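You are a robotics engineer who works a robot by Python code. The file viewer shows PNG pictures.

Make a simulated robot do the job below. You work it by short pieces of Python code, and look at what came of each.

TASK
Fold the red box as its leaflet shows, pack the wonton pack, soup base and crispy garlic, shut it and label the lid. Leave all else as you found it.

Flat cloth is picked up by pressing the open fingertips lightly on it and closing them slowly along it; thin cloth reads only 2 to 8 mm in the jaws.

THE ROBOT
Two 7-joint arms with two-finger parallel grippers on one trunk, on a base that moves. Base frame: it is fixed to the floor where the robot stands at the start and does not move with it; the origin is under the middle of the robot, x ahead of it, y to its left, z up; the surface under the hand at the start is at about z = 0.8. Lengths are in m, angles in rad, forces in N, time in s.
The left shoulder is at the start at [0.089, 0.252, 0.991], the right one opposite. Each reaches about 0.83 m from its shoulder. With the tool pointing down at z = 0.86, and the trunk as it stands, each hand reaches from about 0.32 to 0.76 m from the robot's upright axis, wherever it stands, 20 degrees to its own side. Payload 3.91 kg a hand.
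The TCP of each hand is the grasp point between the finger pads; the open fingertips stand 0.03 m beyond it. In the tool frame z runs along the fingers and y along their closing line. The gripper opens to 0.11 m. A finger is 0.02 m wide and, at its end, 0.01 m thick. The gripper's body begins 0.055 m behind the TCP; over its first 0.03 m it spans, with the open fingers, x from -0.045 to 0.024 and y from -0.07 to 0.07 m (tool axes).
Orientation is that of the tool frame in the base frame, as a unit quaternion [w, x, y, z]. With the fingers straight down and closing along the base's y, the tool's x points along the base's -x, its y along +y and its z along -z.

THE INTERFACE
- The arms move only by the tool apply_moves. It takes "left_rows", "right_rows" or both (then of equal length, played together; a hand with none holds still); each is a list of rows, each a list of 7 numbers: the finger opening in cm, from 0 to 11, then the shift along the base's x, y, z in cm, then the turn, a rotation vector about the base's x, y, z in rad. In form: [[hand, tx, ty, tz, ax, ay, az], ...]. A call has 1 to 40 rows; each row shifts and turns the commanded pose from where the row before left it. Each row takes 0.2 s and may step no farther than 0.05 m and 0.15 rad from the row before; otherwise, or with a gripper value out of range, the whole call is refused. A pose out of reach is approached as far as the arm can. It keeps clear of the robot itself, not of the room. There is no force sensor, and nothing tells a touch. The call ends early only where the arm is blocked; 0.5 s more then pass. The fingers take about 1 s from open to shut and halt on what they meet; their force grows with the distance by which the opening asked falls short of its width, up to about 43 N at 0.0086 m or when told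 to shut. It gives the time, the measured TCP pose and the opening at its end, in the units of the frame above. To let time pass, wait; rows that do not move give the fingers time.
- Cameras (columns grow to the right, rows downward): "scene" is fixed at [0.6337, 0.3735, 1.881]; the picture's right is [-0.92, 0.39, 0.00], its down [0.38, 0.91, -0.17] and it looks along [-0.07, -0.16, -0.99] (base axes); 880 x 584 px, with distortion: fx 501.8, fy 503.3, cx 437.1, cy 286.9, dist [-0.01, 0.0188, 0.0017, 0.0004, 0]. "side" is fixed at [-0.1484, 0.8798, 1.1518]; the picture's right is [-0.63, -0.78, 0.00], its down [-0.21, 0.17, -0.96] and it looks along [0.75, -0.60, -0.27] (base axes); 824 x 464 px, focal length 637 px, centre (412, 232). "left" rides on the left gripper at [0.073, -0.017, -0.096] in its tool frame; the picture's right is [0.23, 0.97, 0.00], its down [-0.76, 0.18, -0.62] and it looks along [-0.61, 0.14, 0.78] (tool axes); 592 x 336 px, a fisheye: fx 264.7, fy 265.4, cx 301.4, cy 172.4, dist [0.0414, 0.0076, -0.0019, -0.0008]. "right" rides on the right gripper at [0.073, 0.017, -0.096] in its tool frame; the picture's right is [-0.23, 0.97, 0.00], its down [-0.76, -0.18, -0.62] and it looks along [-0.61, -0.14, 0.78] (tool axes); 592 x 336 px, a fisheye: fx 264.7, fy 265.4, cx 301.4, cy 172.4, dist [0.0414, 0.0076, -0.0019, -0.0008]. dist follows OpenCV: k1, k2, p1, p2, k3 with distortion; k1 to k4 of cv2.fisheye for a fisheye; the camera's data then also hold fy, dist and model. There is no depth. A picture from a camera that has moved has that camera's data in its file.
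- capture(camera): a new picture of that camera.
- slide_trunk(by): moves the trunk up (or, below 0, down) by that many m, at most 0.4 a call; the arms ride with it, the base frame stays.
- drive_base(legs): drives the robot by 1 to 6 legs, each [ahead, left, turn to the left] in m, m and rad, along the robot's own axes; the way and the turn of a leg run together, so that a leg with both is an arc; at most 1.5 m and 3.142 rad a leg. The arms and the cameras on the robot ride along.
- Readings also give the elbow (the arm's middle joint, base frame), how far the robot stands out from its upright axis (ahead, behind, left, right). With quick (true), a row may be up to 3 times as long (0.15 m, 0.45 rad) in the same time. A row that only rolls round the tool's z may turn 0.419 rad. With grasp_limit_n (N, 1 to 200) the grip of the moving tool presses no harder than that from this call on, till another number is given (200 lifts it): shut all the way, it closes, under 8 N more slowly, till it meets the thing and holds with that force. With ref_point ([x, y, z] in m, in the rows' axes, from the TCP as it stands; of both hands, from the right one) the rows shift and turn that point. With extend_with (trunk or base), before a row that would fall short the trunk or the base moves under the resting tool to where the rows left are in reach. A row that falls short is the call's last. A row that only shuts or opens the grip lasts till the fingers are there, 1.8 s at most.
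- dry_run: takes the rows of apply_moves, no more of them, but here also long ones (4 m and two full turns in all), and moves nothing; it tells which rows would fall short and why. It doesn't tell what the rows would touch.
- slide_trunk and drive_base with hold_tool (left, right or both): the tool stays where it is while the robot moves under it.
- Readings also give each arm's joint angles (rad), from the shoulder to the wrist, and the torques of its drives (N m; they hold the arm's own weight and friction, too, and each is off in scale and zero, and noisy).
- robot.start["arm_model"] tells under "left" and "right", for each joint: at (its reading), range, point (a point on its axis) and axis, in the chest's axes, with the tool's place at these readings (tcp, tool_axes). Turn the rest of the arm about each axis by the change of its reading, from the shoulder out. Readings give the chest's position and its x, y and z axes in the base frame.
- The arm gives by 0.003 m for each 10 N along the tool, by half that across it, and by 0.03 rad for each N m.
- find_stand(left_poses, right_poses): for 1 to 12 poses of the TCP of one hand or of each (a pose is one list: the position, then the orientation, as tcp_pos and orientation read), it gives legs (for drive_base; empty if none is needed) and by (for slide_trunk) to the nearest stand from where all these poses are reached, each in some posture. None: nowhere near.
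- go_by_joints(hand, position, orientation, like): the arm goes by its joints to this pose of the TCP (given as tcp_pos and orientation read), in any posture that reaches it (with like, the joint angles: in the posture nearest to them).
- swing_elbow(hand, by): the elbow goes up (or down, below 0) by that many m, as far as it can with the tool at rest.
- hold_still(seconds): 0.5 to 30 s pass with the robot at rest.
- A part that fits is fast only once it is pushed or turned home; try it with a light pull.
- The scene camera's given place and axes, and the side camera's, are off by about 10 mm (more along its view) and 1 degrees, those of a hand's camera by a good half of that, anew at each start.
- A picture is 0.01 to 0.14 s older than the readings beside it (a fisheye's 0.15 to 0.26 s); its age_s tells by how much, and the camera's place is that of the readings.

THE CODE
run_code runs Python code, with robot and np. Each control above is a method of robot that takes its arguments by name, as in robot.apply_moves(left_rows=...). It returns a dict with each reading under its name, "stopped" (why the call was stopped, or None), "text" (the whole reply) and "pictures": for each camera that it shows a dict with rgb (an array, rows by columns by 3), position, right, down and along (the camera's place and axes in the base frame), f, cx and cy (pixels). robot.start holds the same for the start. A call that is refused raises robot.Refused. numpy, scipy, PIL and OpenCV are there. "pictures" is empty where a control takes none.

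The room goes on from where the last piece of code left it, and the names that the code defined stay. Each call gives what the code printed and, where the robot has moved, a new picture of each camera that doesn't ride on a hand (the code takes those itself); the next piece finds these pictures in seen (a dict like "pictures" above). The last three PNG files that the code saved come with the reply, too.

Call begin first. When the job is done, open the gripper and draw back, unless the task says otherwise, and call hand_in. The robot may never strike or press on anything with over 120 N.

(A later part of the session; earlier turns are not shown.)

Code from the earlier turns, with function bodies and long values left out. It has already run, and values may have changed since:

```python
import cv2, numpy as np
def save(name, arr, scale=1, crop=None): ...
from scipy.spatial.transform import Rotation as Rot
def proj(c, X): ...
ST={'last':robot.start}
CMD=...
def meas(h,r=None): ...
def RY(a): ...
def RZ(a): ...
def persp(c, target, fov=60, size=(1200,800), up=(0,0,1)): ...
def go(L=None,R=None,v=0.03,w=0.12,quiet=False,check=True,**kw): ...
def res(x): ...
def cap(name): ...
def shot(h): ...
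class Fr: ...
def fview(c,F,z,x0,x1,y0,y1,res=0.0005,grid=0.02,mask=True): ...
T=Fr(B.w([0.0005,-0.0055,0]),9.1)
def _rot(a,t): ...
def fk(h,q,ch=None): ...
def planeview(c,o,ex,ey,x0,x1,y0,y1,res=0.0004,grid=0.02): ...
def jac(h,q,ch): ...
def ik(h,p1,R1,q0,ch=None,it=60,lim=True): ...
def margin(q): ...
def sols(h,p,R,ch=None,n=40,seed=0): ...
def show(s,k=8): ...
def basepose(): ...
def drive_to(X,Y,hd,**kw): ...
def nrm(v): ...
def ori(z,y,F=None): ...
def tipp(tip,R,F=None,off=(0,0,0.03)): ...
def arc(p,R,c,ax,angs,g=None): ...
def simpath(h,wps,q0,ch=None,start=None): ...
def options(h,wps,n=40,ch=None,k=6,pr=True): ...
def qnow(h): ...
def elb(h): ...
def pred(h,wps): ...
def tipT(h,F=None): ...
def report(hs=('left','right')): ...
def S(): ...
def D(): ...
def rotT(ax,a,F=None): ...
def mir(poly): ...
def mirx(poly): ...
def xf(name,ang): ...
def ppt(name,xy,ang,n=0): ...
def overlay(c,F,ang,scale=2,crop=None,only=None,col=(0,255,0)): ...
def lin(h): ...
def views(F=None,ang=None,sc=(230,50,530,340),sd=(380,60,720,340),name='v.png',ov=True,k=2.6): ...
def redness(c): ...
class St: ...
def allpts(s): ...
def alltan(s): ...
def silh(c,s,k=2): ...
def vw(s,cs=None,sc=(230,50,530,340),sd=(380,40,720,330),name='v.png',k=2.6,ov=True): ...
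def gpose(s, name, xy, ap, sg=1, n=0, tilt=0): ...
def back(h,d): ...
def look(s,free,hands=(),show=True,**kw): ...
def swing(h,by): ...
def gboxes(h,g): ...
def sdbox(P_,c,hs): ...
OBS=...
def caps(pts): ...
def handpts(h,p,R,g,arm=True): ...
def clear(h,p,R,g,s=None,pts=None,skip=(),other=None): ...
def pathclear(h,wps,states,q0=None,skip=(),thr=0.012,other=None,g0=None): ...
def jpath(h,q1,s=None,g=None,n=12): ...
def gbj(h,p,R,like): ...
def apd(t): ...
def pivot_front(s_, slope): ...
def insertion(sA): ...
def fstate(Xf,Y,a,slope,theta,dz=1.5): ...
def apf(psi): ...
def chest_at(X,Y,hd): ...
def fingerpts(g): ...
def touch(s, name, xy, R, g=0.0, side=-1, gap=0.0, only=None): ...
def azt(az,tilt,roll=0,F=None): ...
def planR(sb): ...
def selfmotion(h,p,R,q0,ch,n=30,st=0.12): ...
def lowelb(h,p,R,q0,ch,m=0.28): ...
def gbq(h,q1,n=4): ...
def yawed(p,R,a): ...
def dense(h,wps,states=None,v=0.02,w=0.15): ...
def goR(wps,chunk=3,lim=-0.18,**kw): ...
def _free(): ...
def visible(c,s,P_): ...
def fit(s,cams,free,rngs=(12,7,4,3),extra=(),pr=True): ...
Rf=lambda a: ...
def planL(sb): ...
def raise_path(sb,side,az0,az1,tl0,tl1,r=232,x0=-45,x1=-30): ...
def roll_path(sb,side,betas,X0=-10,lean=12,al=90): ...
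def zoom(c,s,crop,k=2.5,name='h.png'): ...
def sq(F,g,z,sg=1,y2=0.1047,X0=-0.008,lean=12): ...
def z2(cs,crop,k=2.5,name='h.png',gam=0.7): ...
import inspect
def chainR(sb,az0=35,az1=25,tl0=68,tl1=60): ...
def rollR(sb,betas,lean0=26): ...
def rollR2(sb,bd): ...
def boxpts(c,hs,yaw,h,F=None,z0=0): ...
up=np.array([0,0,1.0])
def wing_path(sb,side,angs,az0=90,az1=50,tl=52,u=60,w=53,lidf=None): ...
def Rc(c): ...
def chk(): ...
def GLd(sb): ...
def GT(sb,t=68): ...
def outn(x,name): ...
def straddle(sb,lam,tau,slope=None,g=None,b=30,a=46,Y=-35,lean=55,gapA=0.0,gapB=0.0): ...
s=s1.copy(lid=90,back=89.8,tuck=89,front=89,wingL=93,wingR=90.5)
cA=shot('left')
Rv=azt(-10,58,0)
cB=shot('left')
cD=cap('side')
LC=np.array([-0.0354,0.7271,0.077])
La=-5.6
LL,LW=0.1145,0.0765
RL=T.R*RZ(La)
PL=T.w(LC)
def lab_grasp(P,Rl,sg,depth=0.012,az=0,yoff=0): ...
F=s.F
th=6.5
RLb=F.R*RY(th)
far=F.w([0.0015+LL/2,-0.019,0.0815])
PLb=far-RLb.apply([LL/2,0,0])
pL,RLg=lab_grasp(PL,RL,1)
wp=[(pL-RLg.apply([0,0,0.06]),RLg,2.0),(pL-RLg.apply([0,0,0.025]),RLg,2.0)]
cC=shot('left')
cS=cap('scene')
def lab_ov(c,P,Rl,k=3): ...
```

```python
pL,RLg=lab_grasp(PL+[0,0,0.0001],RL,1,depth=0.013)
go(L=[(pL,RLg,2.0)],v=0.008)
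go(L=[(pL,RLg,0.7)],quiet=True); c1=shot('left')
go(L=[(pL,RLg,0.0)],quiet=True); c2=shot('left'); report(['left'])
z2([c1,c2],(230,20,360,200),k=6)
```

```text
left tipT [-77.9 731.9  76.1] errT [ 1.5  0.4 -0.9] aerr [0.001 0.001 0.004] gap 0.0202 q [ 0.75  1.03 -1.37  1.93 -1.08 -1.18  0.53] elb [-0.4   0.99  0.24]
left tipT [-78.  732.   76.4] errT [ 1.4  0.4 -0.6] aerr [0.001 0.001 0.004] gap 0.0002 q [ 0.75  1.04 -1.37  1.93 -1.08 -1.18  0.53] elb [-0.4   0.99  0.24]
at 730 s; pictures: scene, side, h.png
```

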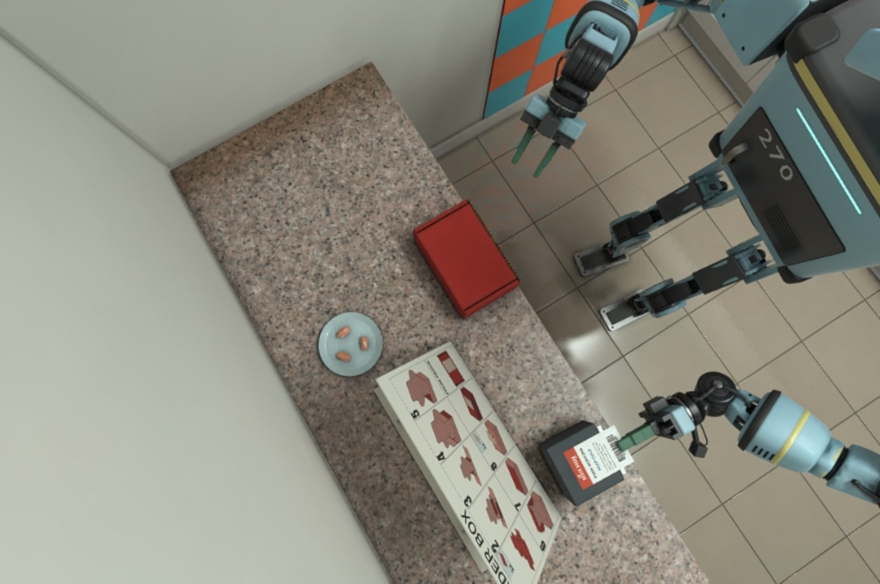

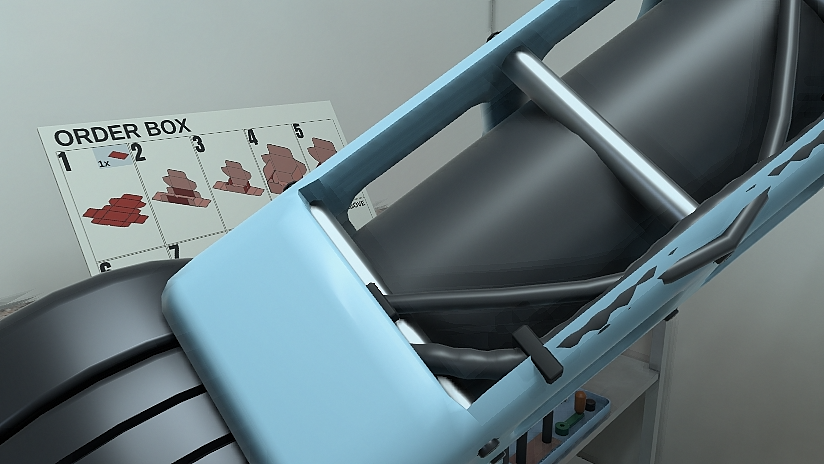

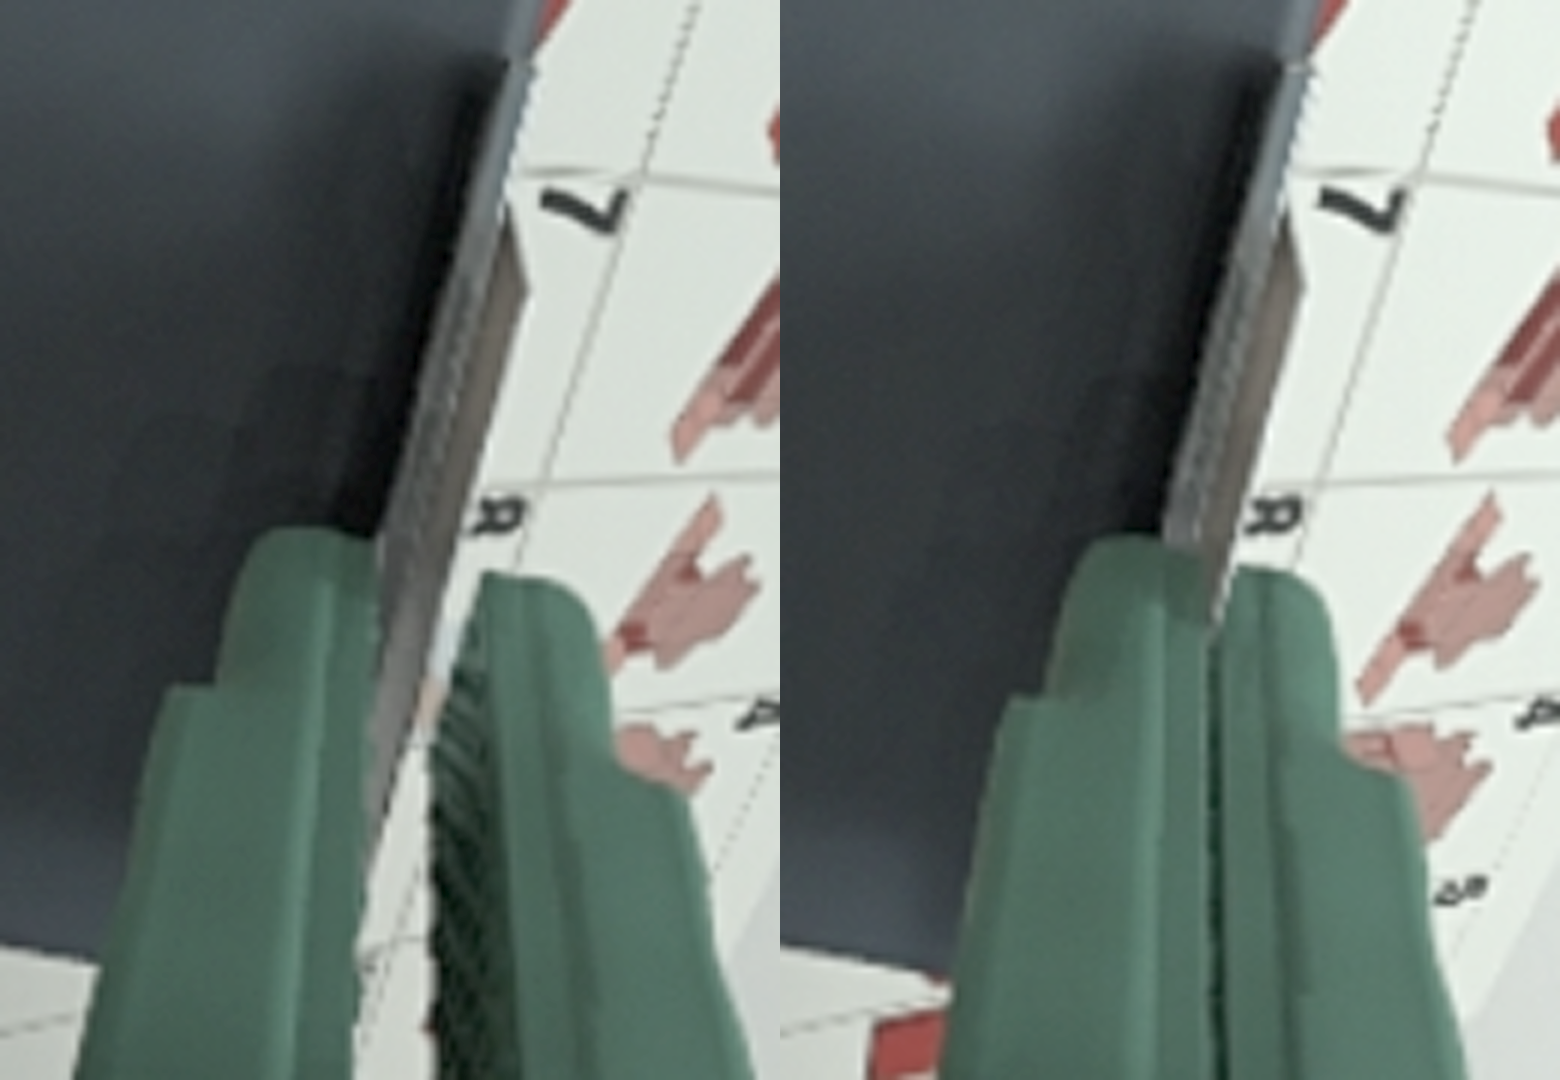

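```python
cS0=cap('scene')
go(L=[(pL+RL.apply([-0.012,0,0.002]),RLg,0)],v=0.003); c1=shot('left'); cS=cap('scene')
save('b.png',np.hstack([fview(c,T,0.077,-0.13,0.06,0.65,0.81,res=0.00025,grid=0.01) for c in (cS0,cS)]))
z2([c2,c1],(200,0,380,200),k=5)
```

```text
left tipT [-90.9 732.4  78.4] errT [ 0.5 -0.2 -0.7] aerr [0.    0.    0.001] gap 0.0002 q [ 0.73  1.05 -1.37  1.96 -1.09 -1.21  0.52] elb [-0.41  0.99  0.24]
at 732 s; pictures: scene, side, b.png, h.png
```

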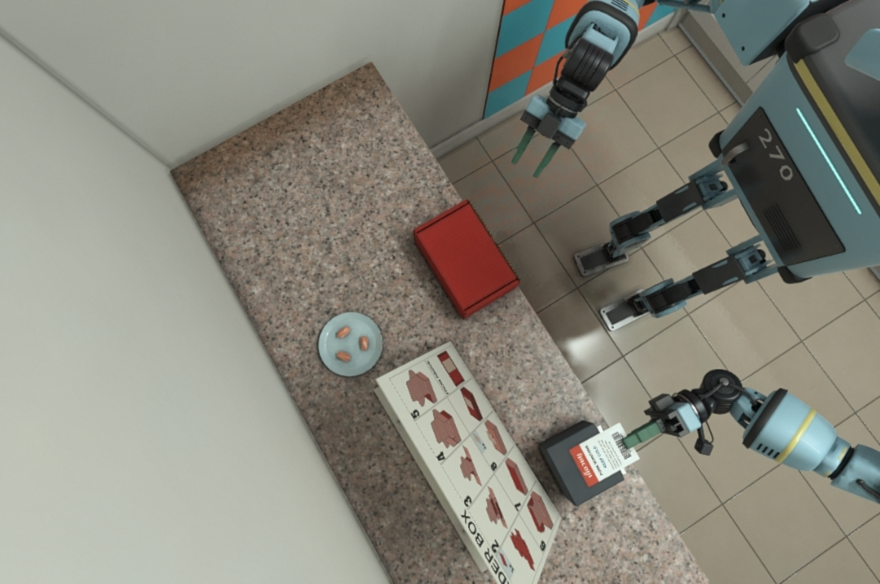

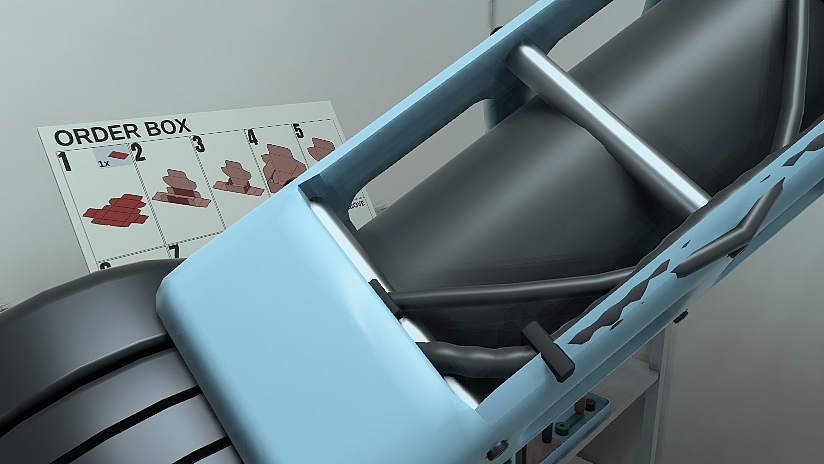

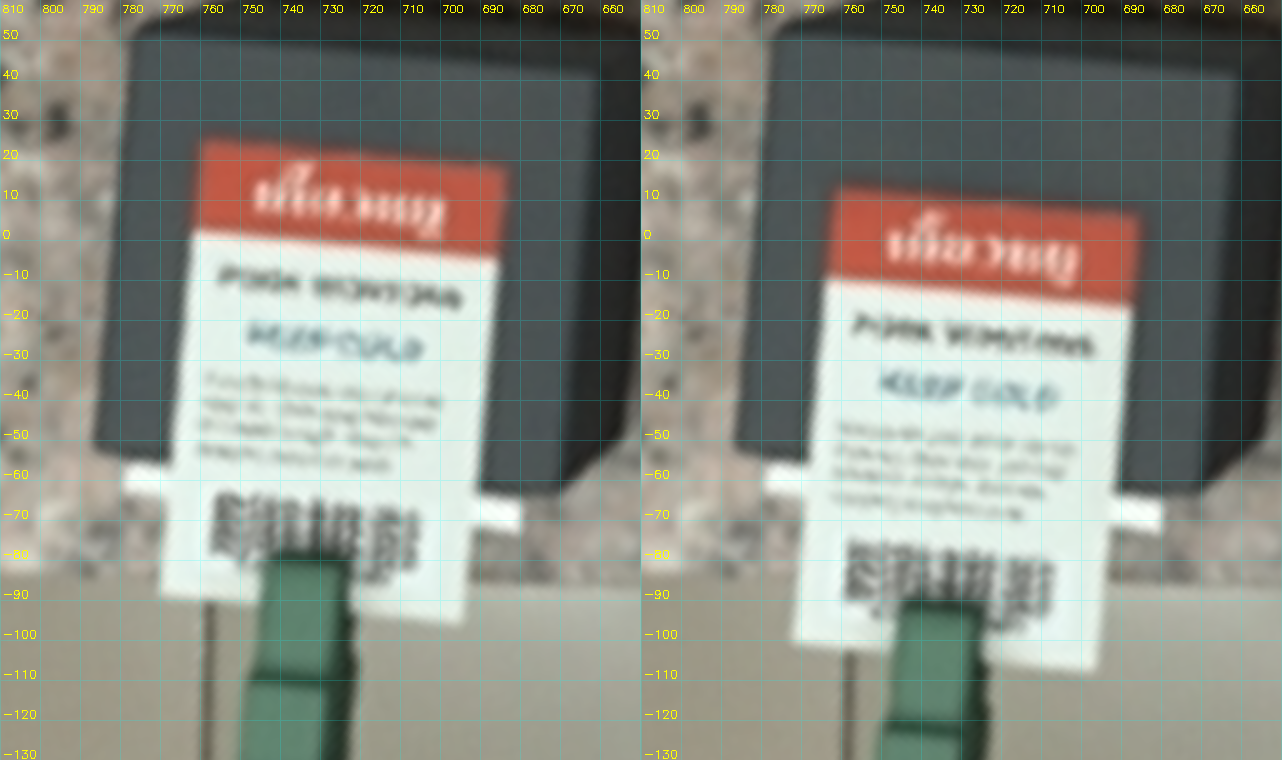

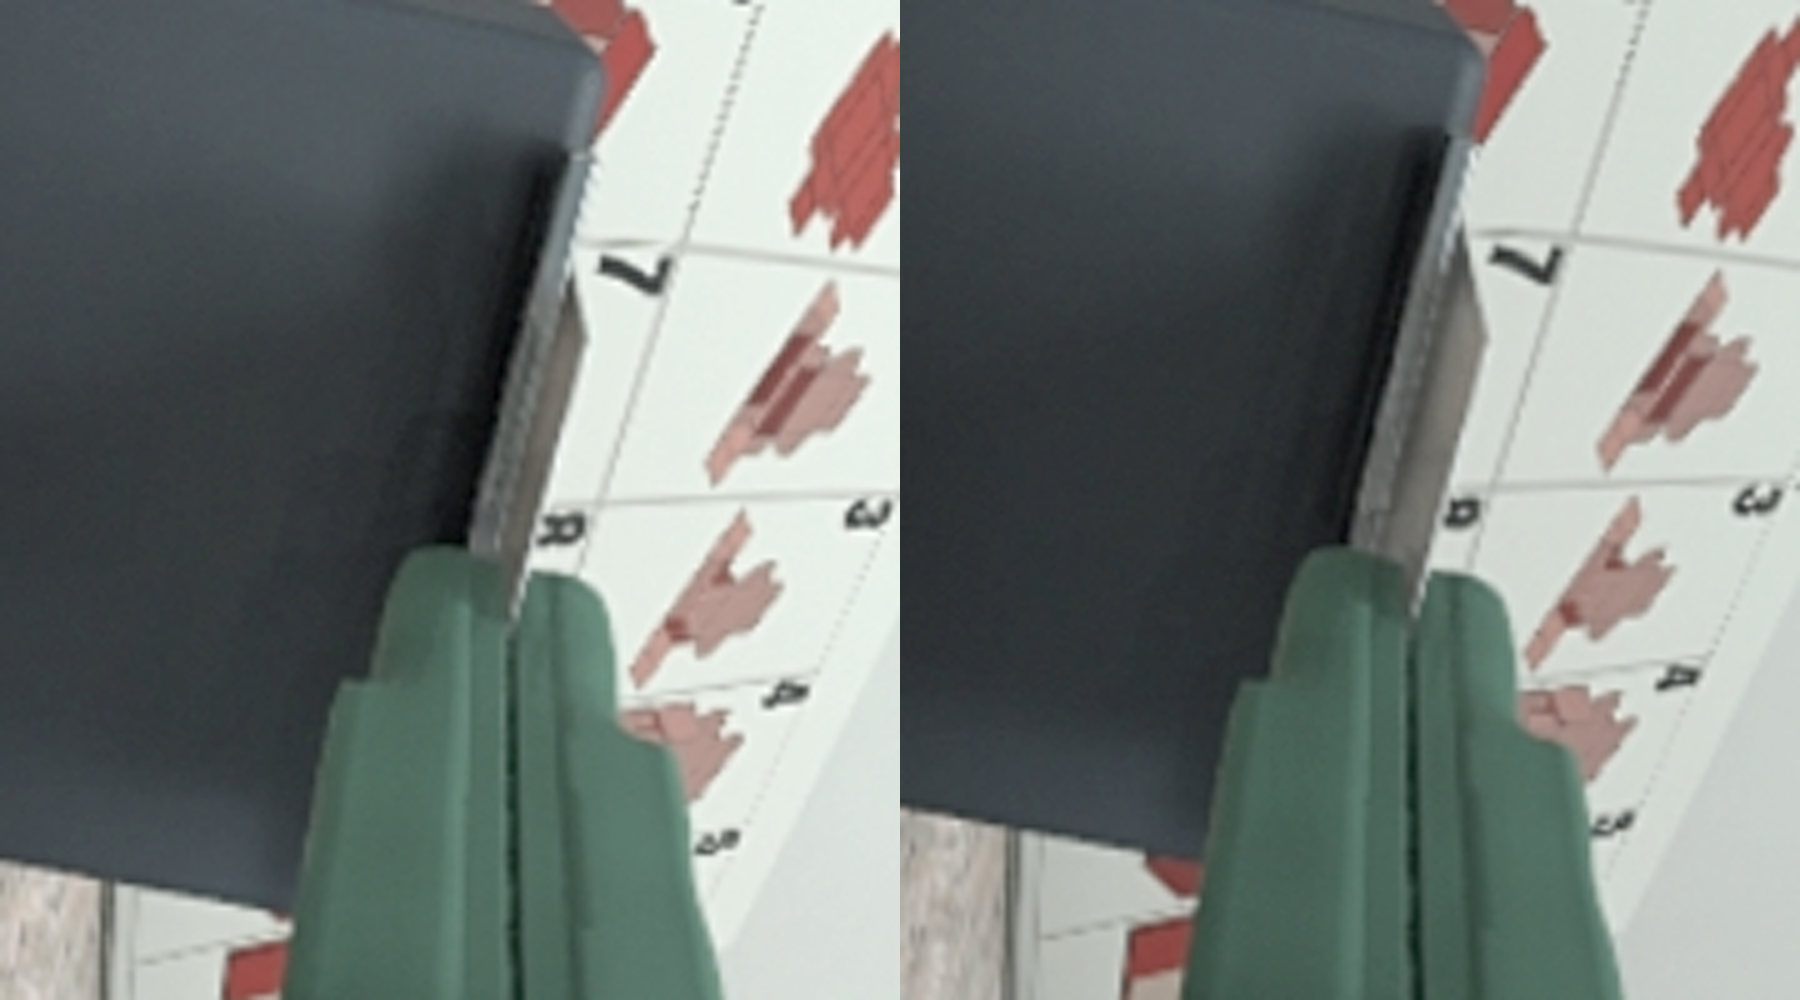

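```python
go(L=[(pL+RL.apply([-0.03,0,0.012]),RLg,0),(pL+RL.apply([-0.04,0,0.05]),RLg,0)],v=0.008)
c1=shot('left'); cS=cap('scene')
pm,Rm=meas('left')
# label pose in the tool frame, from the moment of the pinch
p_pin=pL+T.R.apply([0.0014,0.0004,0])
relP=RLg.inv().apply(PL-p_pin); relP[1]=0; relR=RLg.inv()*RL
def labpose(): pm,Rm=meas('left'); return pm+Rm.apply(relP),Rm*relR
P_,R_=labpose(); print(np.round(T.l(P_),4))
save('a.png',lab_ov(c1,P_,R_)); save('b.png',lab_ov(cS,P_,R_,k=6)[2300:3100,3200:4200])
```

```text
left tipT [-119.9  734.8  126.3] errT [-0.7 -0.7 -0.7] aerr [0.001 0.003 0.006] gap 0.0002 q [ 0.7   1.16 -1.34  2.18 -1.04 -1.26  0.43] elb [-0.42  1.02  0.27]
[-0.0771  0.7302  0.1264]
at 735 s; pictures: scene, side, a.png, b.png
```

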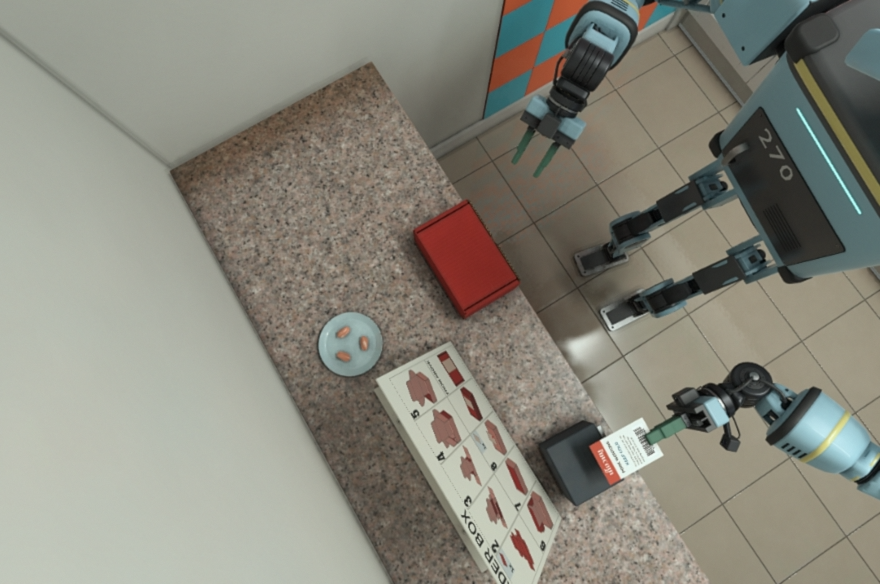

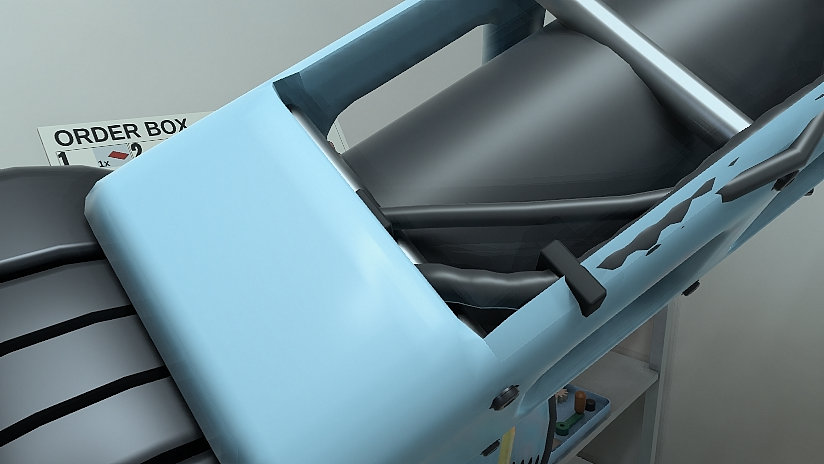

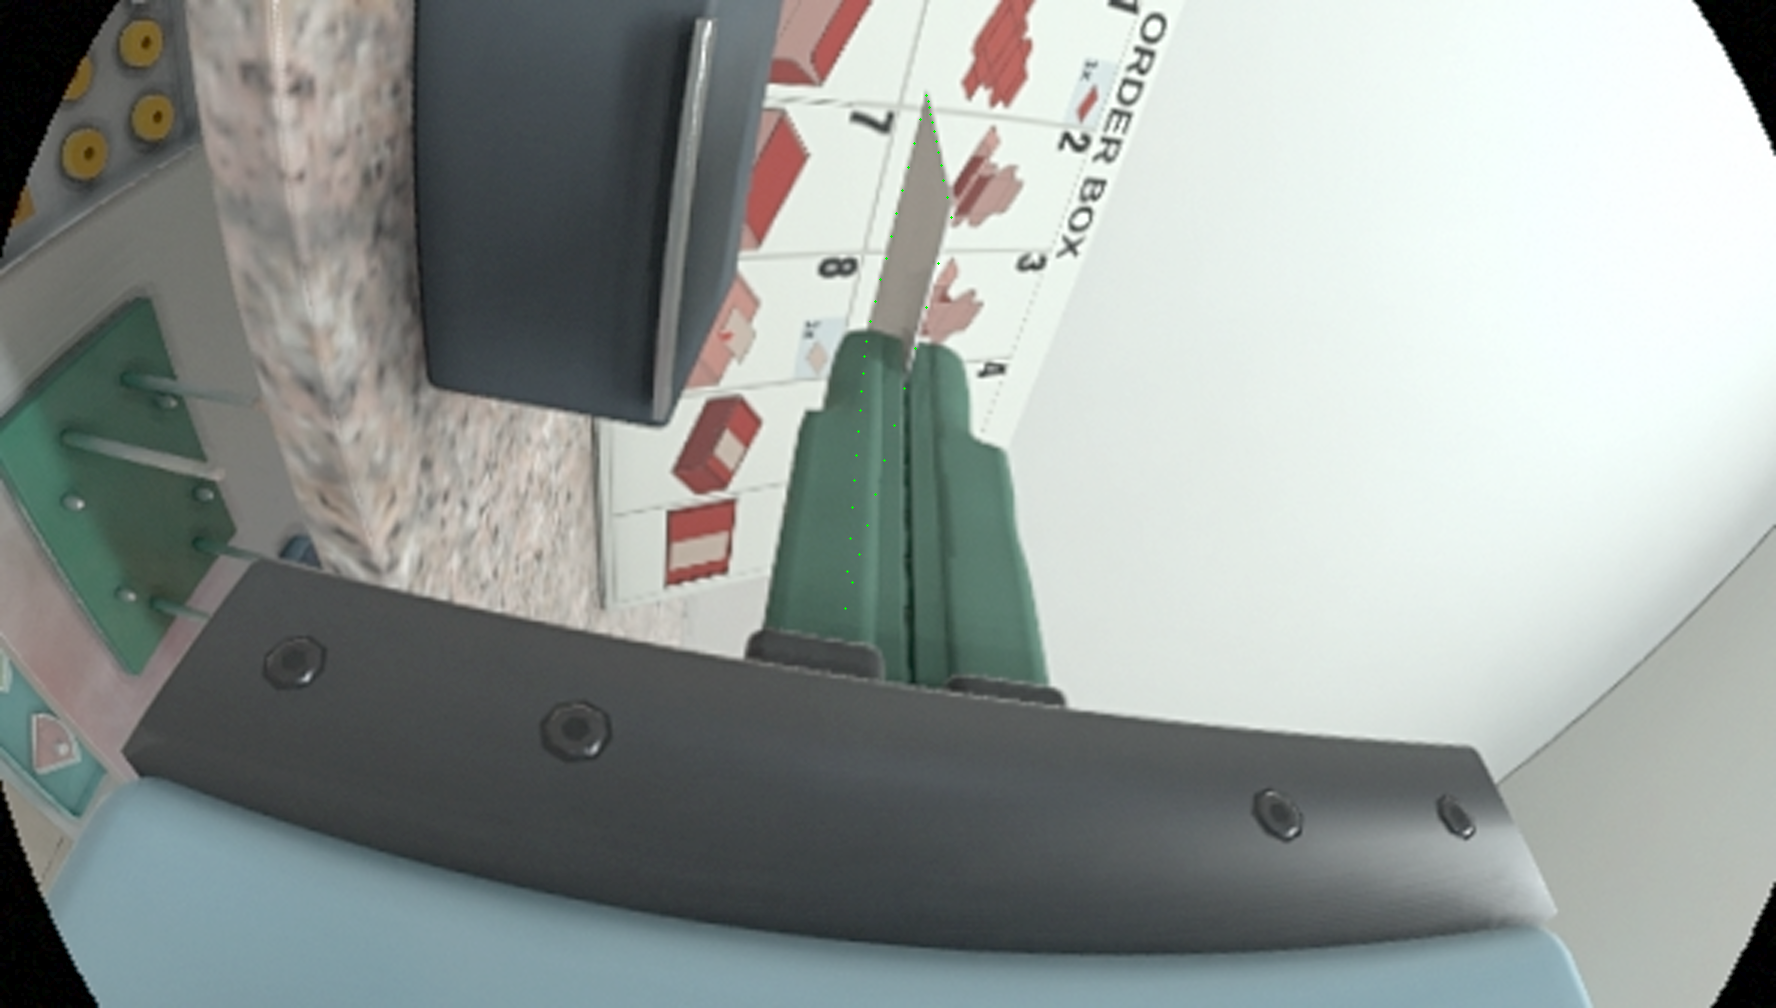

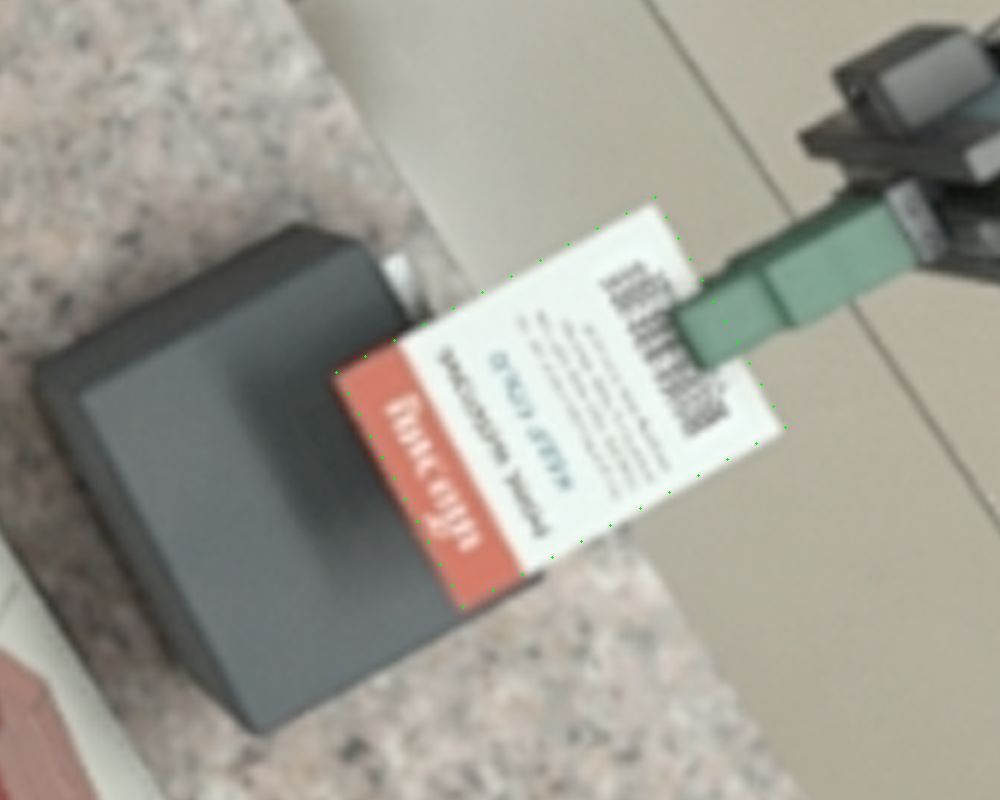

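```python
swing('right',-0.07)
drive_to(-0.64,0.35,-9.4); report()
s=look(s,['X','Y','a'],show=False); F=s.F
def tool_for_label(cx,cy,zfar,th):
    Rl=F.R*RY(th); P=F.w([cx+LL/2,cy,zfar])-Rl.apply([LL/2,0,0]); R=Rl*relR.inv()
    return P-R.apply(relP),R
pB,RB=tool_for_label(0.001,-0.019,0.0812,7)
p,R=CMD['left']['p'].copy(),CMD['left']['R']
wp=[(pB+F.R.apply([-0.04,0.10,0.04]),RB,0),(pB+0.03*up,RB,0)]
q=pathclear('left',*dense('left',wp+[(pB,RB,0)],s),thr=0.02,other=handpts('right',*meas('right'),4))
Rq=azt(62,48,0,F)
def press_pose(x,y,z,R=None):
    R=R or Rq; return F.w([x,y,z])-R.apply([0.01,0,0.03]),R
pq,_=press_pose(0.048,-0.019,0.083)
wr=[(pq+F.R.apply([-0.05,-0.13,0.05]),Rq,0),(pq+0.03*up,Rq,0),(pq,Rq,0)]
q=pathclear('right',*dense('right',wr,s),thr=0.02,other=handpts('left',pB,RB,0))
```

```text
right tipT [-225.5  177.4  129.1] errT [-0.1 -0.1 -0.4] aerr [-0.001  0.002  0.002] gap 0.0401 q [ 0.27  0.6   0.01  2.33  0.81 -1.36 -0.1 ] elb [-0.63  0.05  0.13]
None (array([-0.639,  0.352]), np.float64(-10.0))
left tipT [-143.5  589.2  125.9] errT [0. 0. 0.] aerr [0. 0. 0.] gap 0.0002 q [ 0.7   1.16 -1.34  2.18 -1.04 -1.26  0.43] elb [-0.44  0.87  0.27]
right tipT [-249.3   30.9  130.6] errT [0. 0. 0.] aerr [0. 0. 0.] gap 0.0401 q [ 0.27  0.6   0.01  2.33  0.81 -1.36 -0.09] elb [-0.65 -0.09  0.14]
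fit X=-35.1(0.3) Y=256.3(0.2) a=-1.5(0.2) n [159, 0, 0, 0] med 0.32
left margin 0.33 qend [ 0.96  0.05 -1.34  1.41 -0.81 -1.4   0.01] elb [-0.36  0.55  0.15] minY 0.55 | close: f-/lid 4@20, f-/tuck 6@20, F-/front 8@20, f-/front 8@20, F-/lid 11@20, F-/tuck 11@20, f+/lid 14@20, f+/tuck 16@20, f+/front 18@20, F+/front 19@20, F+/lid 20@20, F+/tuck 20@20
right margin 0.25 qend [ 1.21  0.03 -0.51  0.87  1.08 -1.16 -0.97] elb [-0.37  0.05  0.23] minY -0.10 | close: f-/lid 4@21, f+/lid 4@21, f-/back 9@21, f+/back 18@21
at 738 s; pictures: scene, side
```

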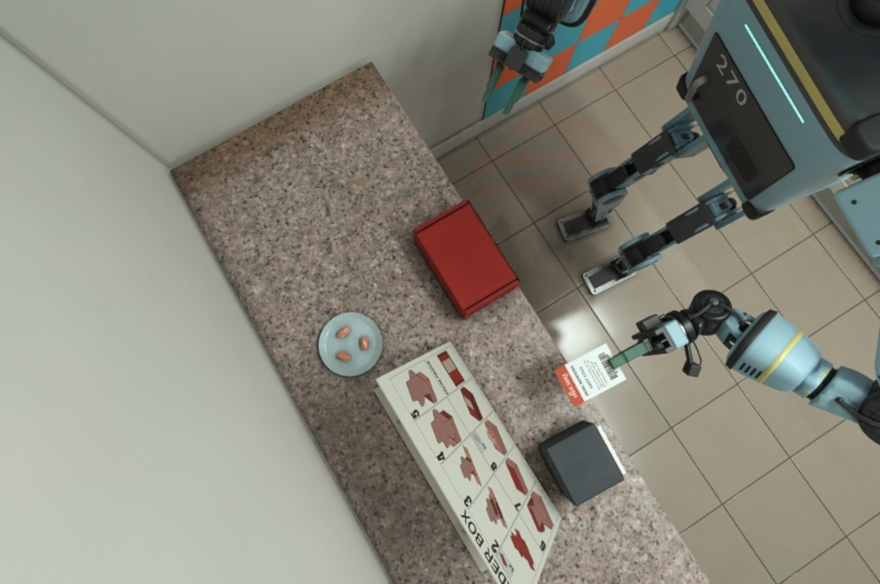

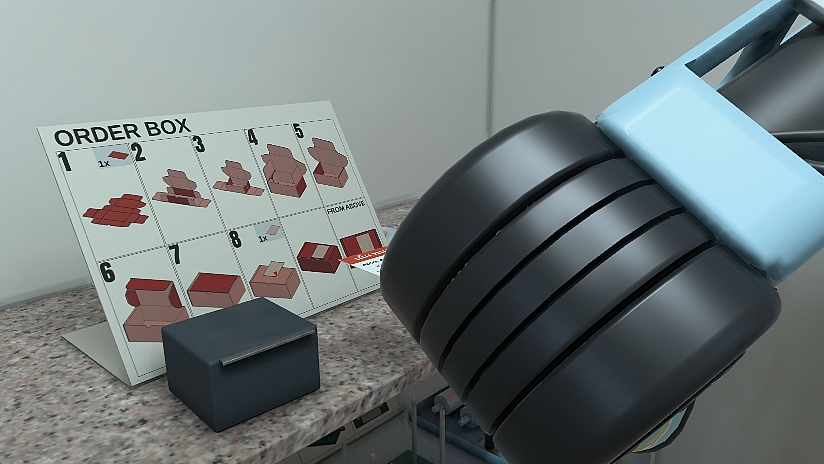

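```python
go(L=wp,v=0.025)
goR([(pq+F.R.apply([-0.02,-0.11,0.045]),Rq,0)],v=0.03,chunk=2)
s=look(s,['X','Y','a','lid'],hands=('left','right'),show=False); F=s.F
cS,cD,cL,cR=ST['cams']; P_,R_=labpose(); print(np.round(F.l(P_)*1000,1), np.round((F.R.inv()*R_).as_euler('xyz',degrees=True),2))
save('a.png',lab_ov(cR,P_,R_)); save('b.png',np.hstack([lab_ov(cS,P_,R_,k=6)[1150:1950,2400:3300],lab_ov(cD,P_,R_,k=4)[600:1400,1650:2550]]))
save('h.png',np.hstack([overlay(c,s.F,s.d,1.5) for c in (cL,cR)]))
```

```text
left tipT [-75.6 237.2 124.3] errT [ 1.1 -1.8  0.8] aerr [ 0.004 -0.004  0.002] gap 0.0002 q [ 0.98  0.06 -1.31  1.49 -0.78 -1.43 -0.08] elb [-0.35  0.55  0.16]
right tipT [ -6.7 130.1 134.1] errT [ 0.6 -2.3 -1.2] aerr [-0.001  0.002 -0.   ] gap 0.0001 q [ 1.19  0.24 -0.42  1.07  1.18 -1.35 -0.96] elb [-0.39 -0.01  0.22]
fit X=-36.1(0.2) Y=256.2(0.2) a=-1.3(0.1) lid=87.3(0.2) n [168, 0, 166, 29, 78, 10, 96, 0] med 0.55
[  3.5 -20.6 119.1] [ 0.33  6.76 -0.19]
at 747 s; pictures: scene, side, a.png, b.png, h.png
```

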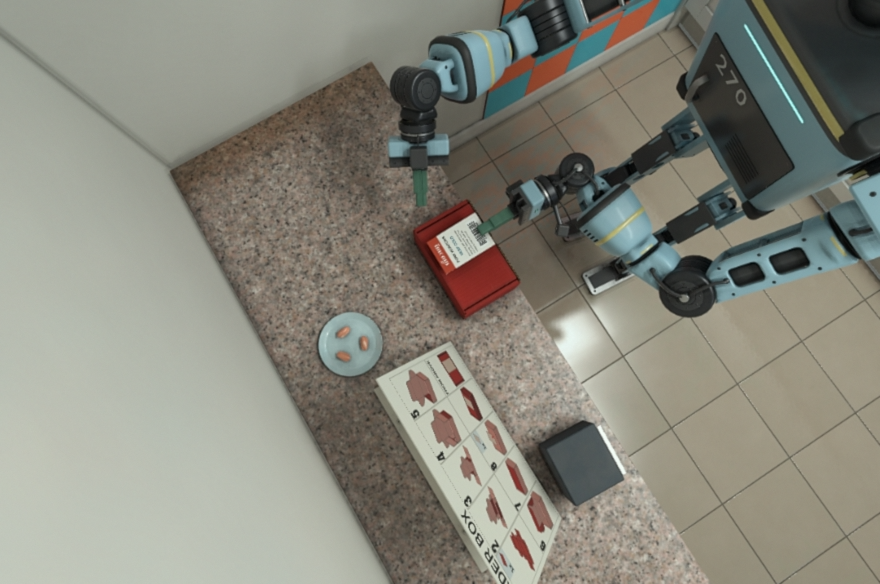

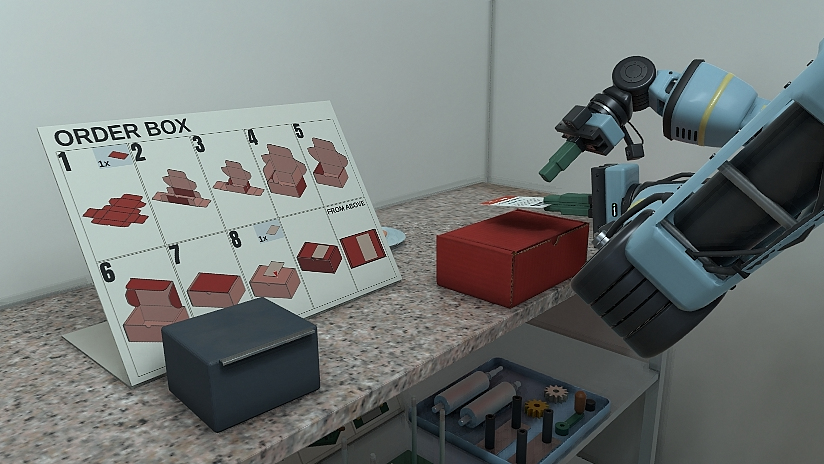

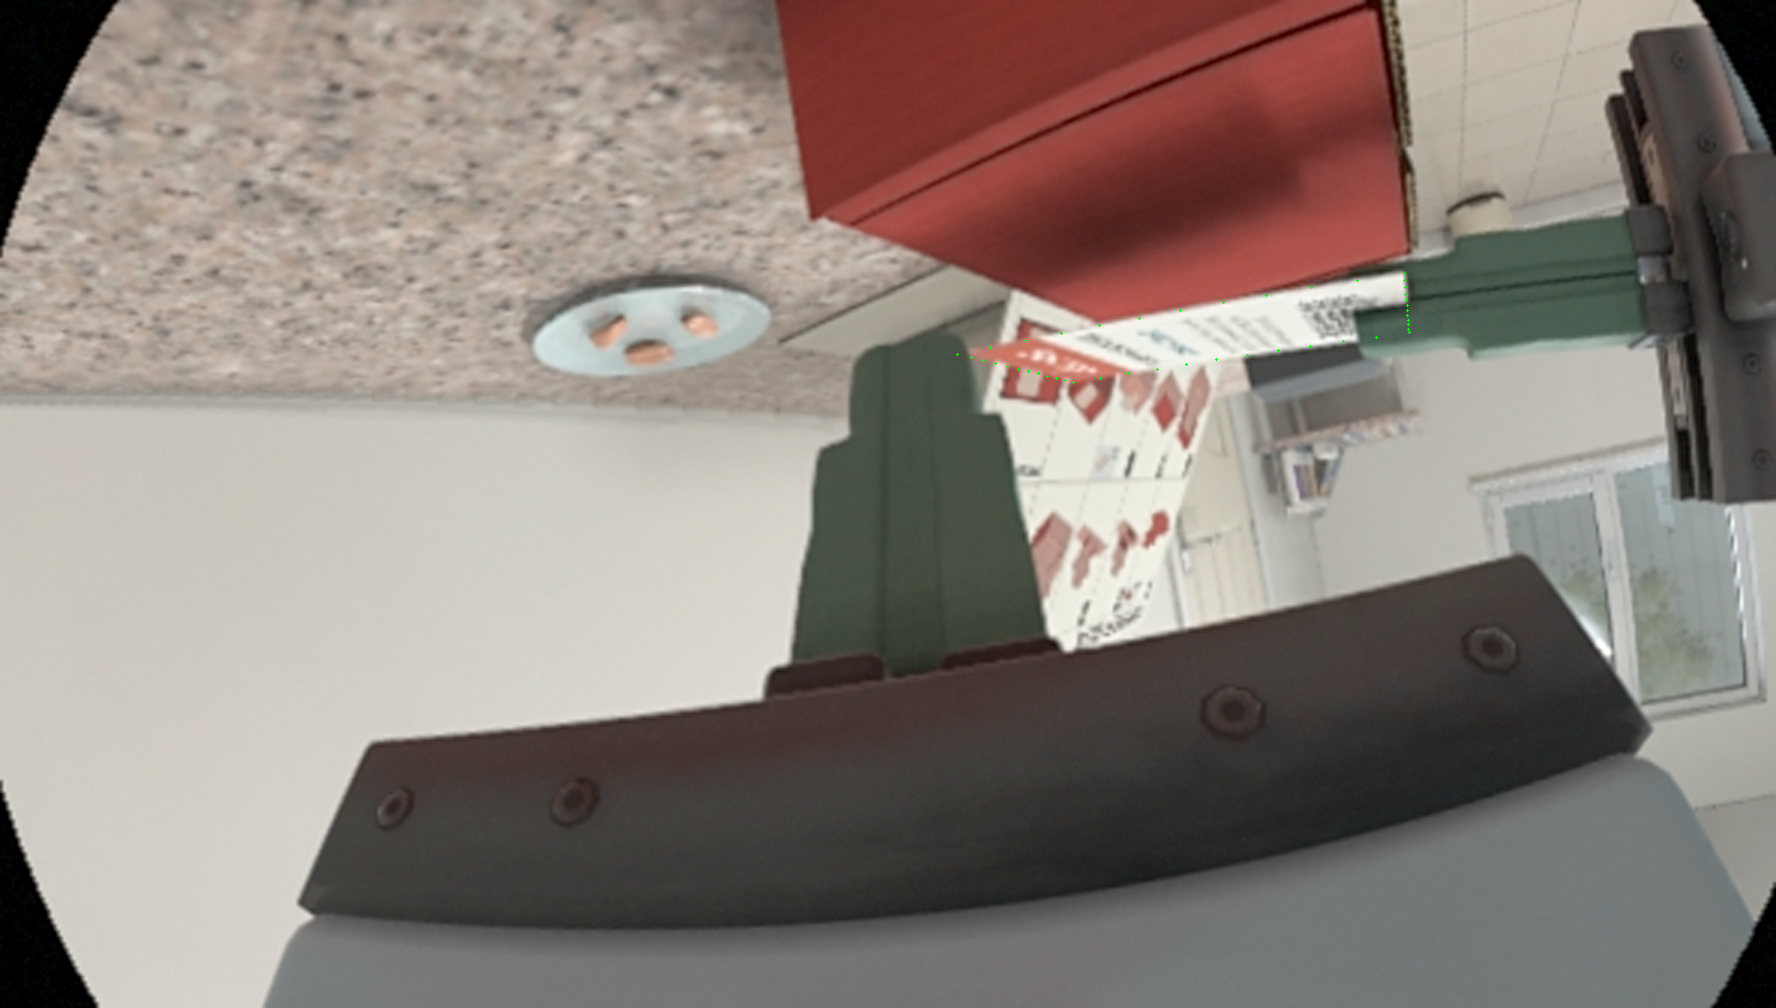

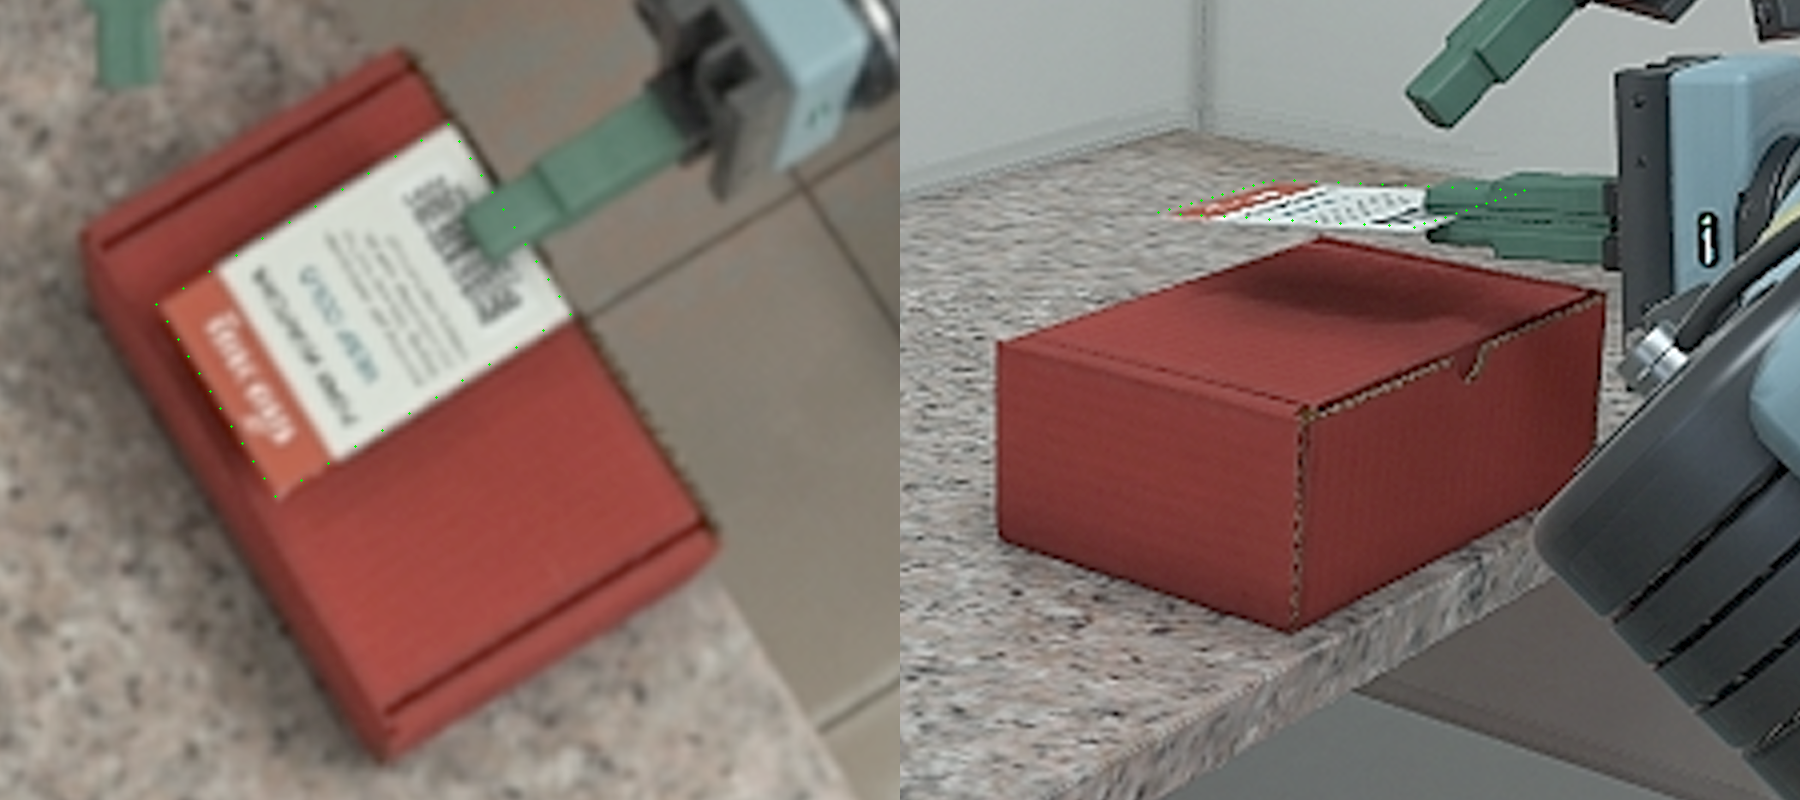

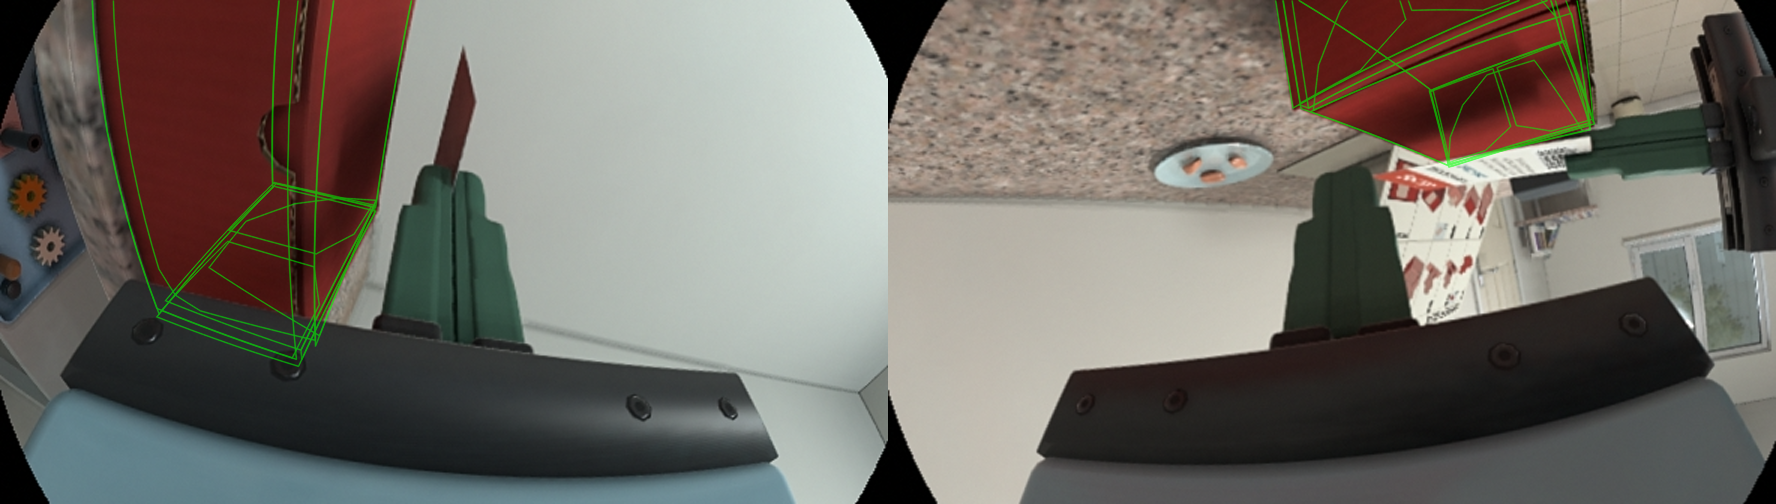

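```python
s=s.copy(lid=90); F=s.F
pB,RB=tool_for_label(0.001,-0.019,0.0812,7)
def labinfo():
    P_,R_=labpose(); fa=F.l(P_+R_.apply([LL/2,0,0]))*1000
    print('far edge',np.round(fa,1),'euler',np.round((F.R.inv()*R_).as_euler('xyz',degrees=True),2)); return fa
go(L=[(pB+0.005*up,RB,0)],v=0.006); fa=labinfo()
corr=F.R.apply([(58.2-fa[0])/1000,(-19-fa[1])/1000,0])
go(L=[(pB+corr+(0.0812+0.005-fa[2]/1000-0.0002)*up,RB,0)],v=0.002); ST['last']=robot.hold_still(seconds=0.5); fa=labinfo()
cL,cR,cD=cap('left'),cap('right'),cap('side'); P_,R_=labpose()
save('a.png',np.uint8(255*(persp(cR,F.w([0.0,-0.04,0.085]),fov=50,size=(1500,600))/255.)**0.7))
z2([cL],(230,0,380,200),k=5)
save('b.png',lab_ov(cD,P_,R_,k=6)[1100:1700,2700:3700])
```

```text
left tipT [-76.4 236.2  98. ] errT [ 1.3 -2.5 -0.5] aerr [ 0.006 -0.004 -0.004] gap 0.0002 q [ 0.96  0.05 -1.32  1.42 -0.82 -1.4  -0.02] elb [-0.36  0.55  0.15]
far edge [ 59.7 -21.9  86.3] euler [ 0.33  6.76 -0.19]
left tipT [-75.8 240.2  93.1] errT [ 3.2 -1.3 -0.1] aerr [ 0.006 -0.004 -0.004] gap 0.0002 q [ 0.95  0.06 -1.33  1.42 -0.82 -1.4  -0.  ] elb [-0.36  0.55  0.15]
far edge [ 60.  -17.8  81.5] euler [ 0.33  6.76 -0.19]
at 750 s; pictures: scene, side, a.png, h.png, b.png
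```

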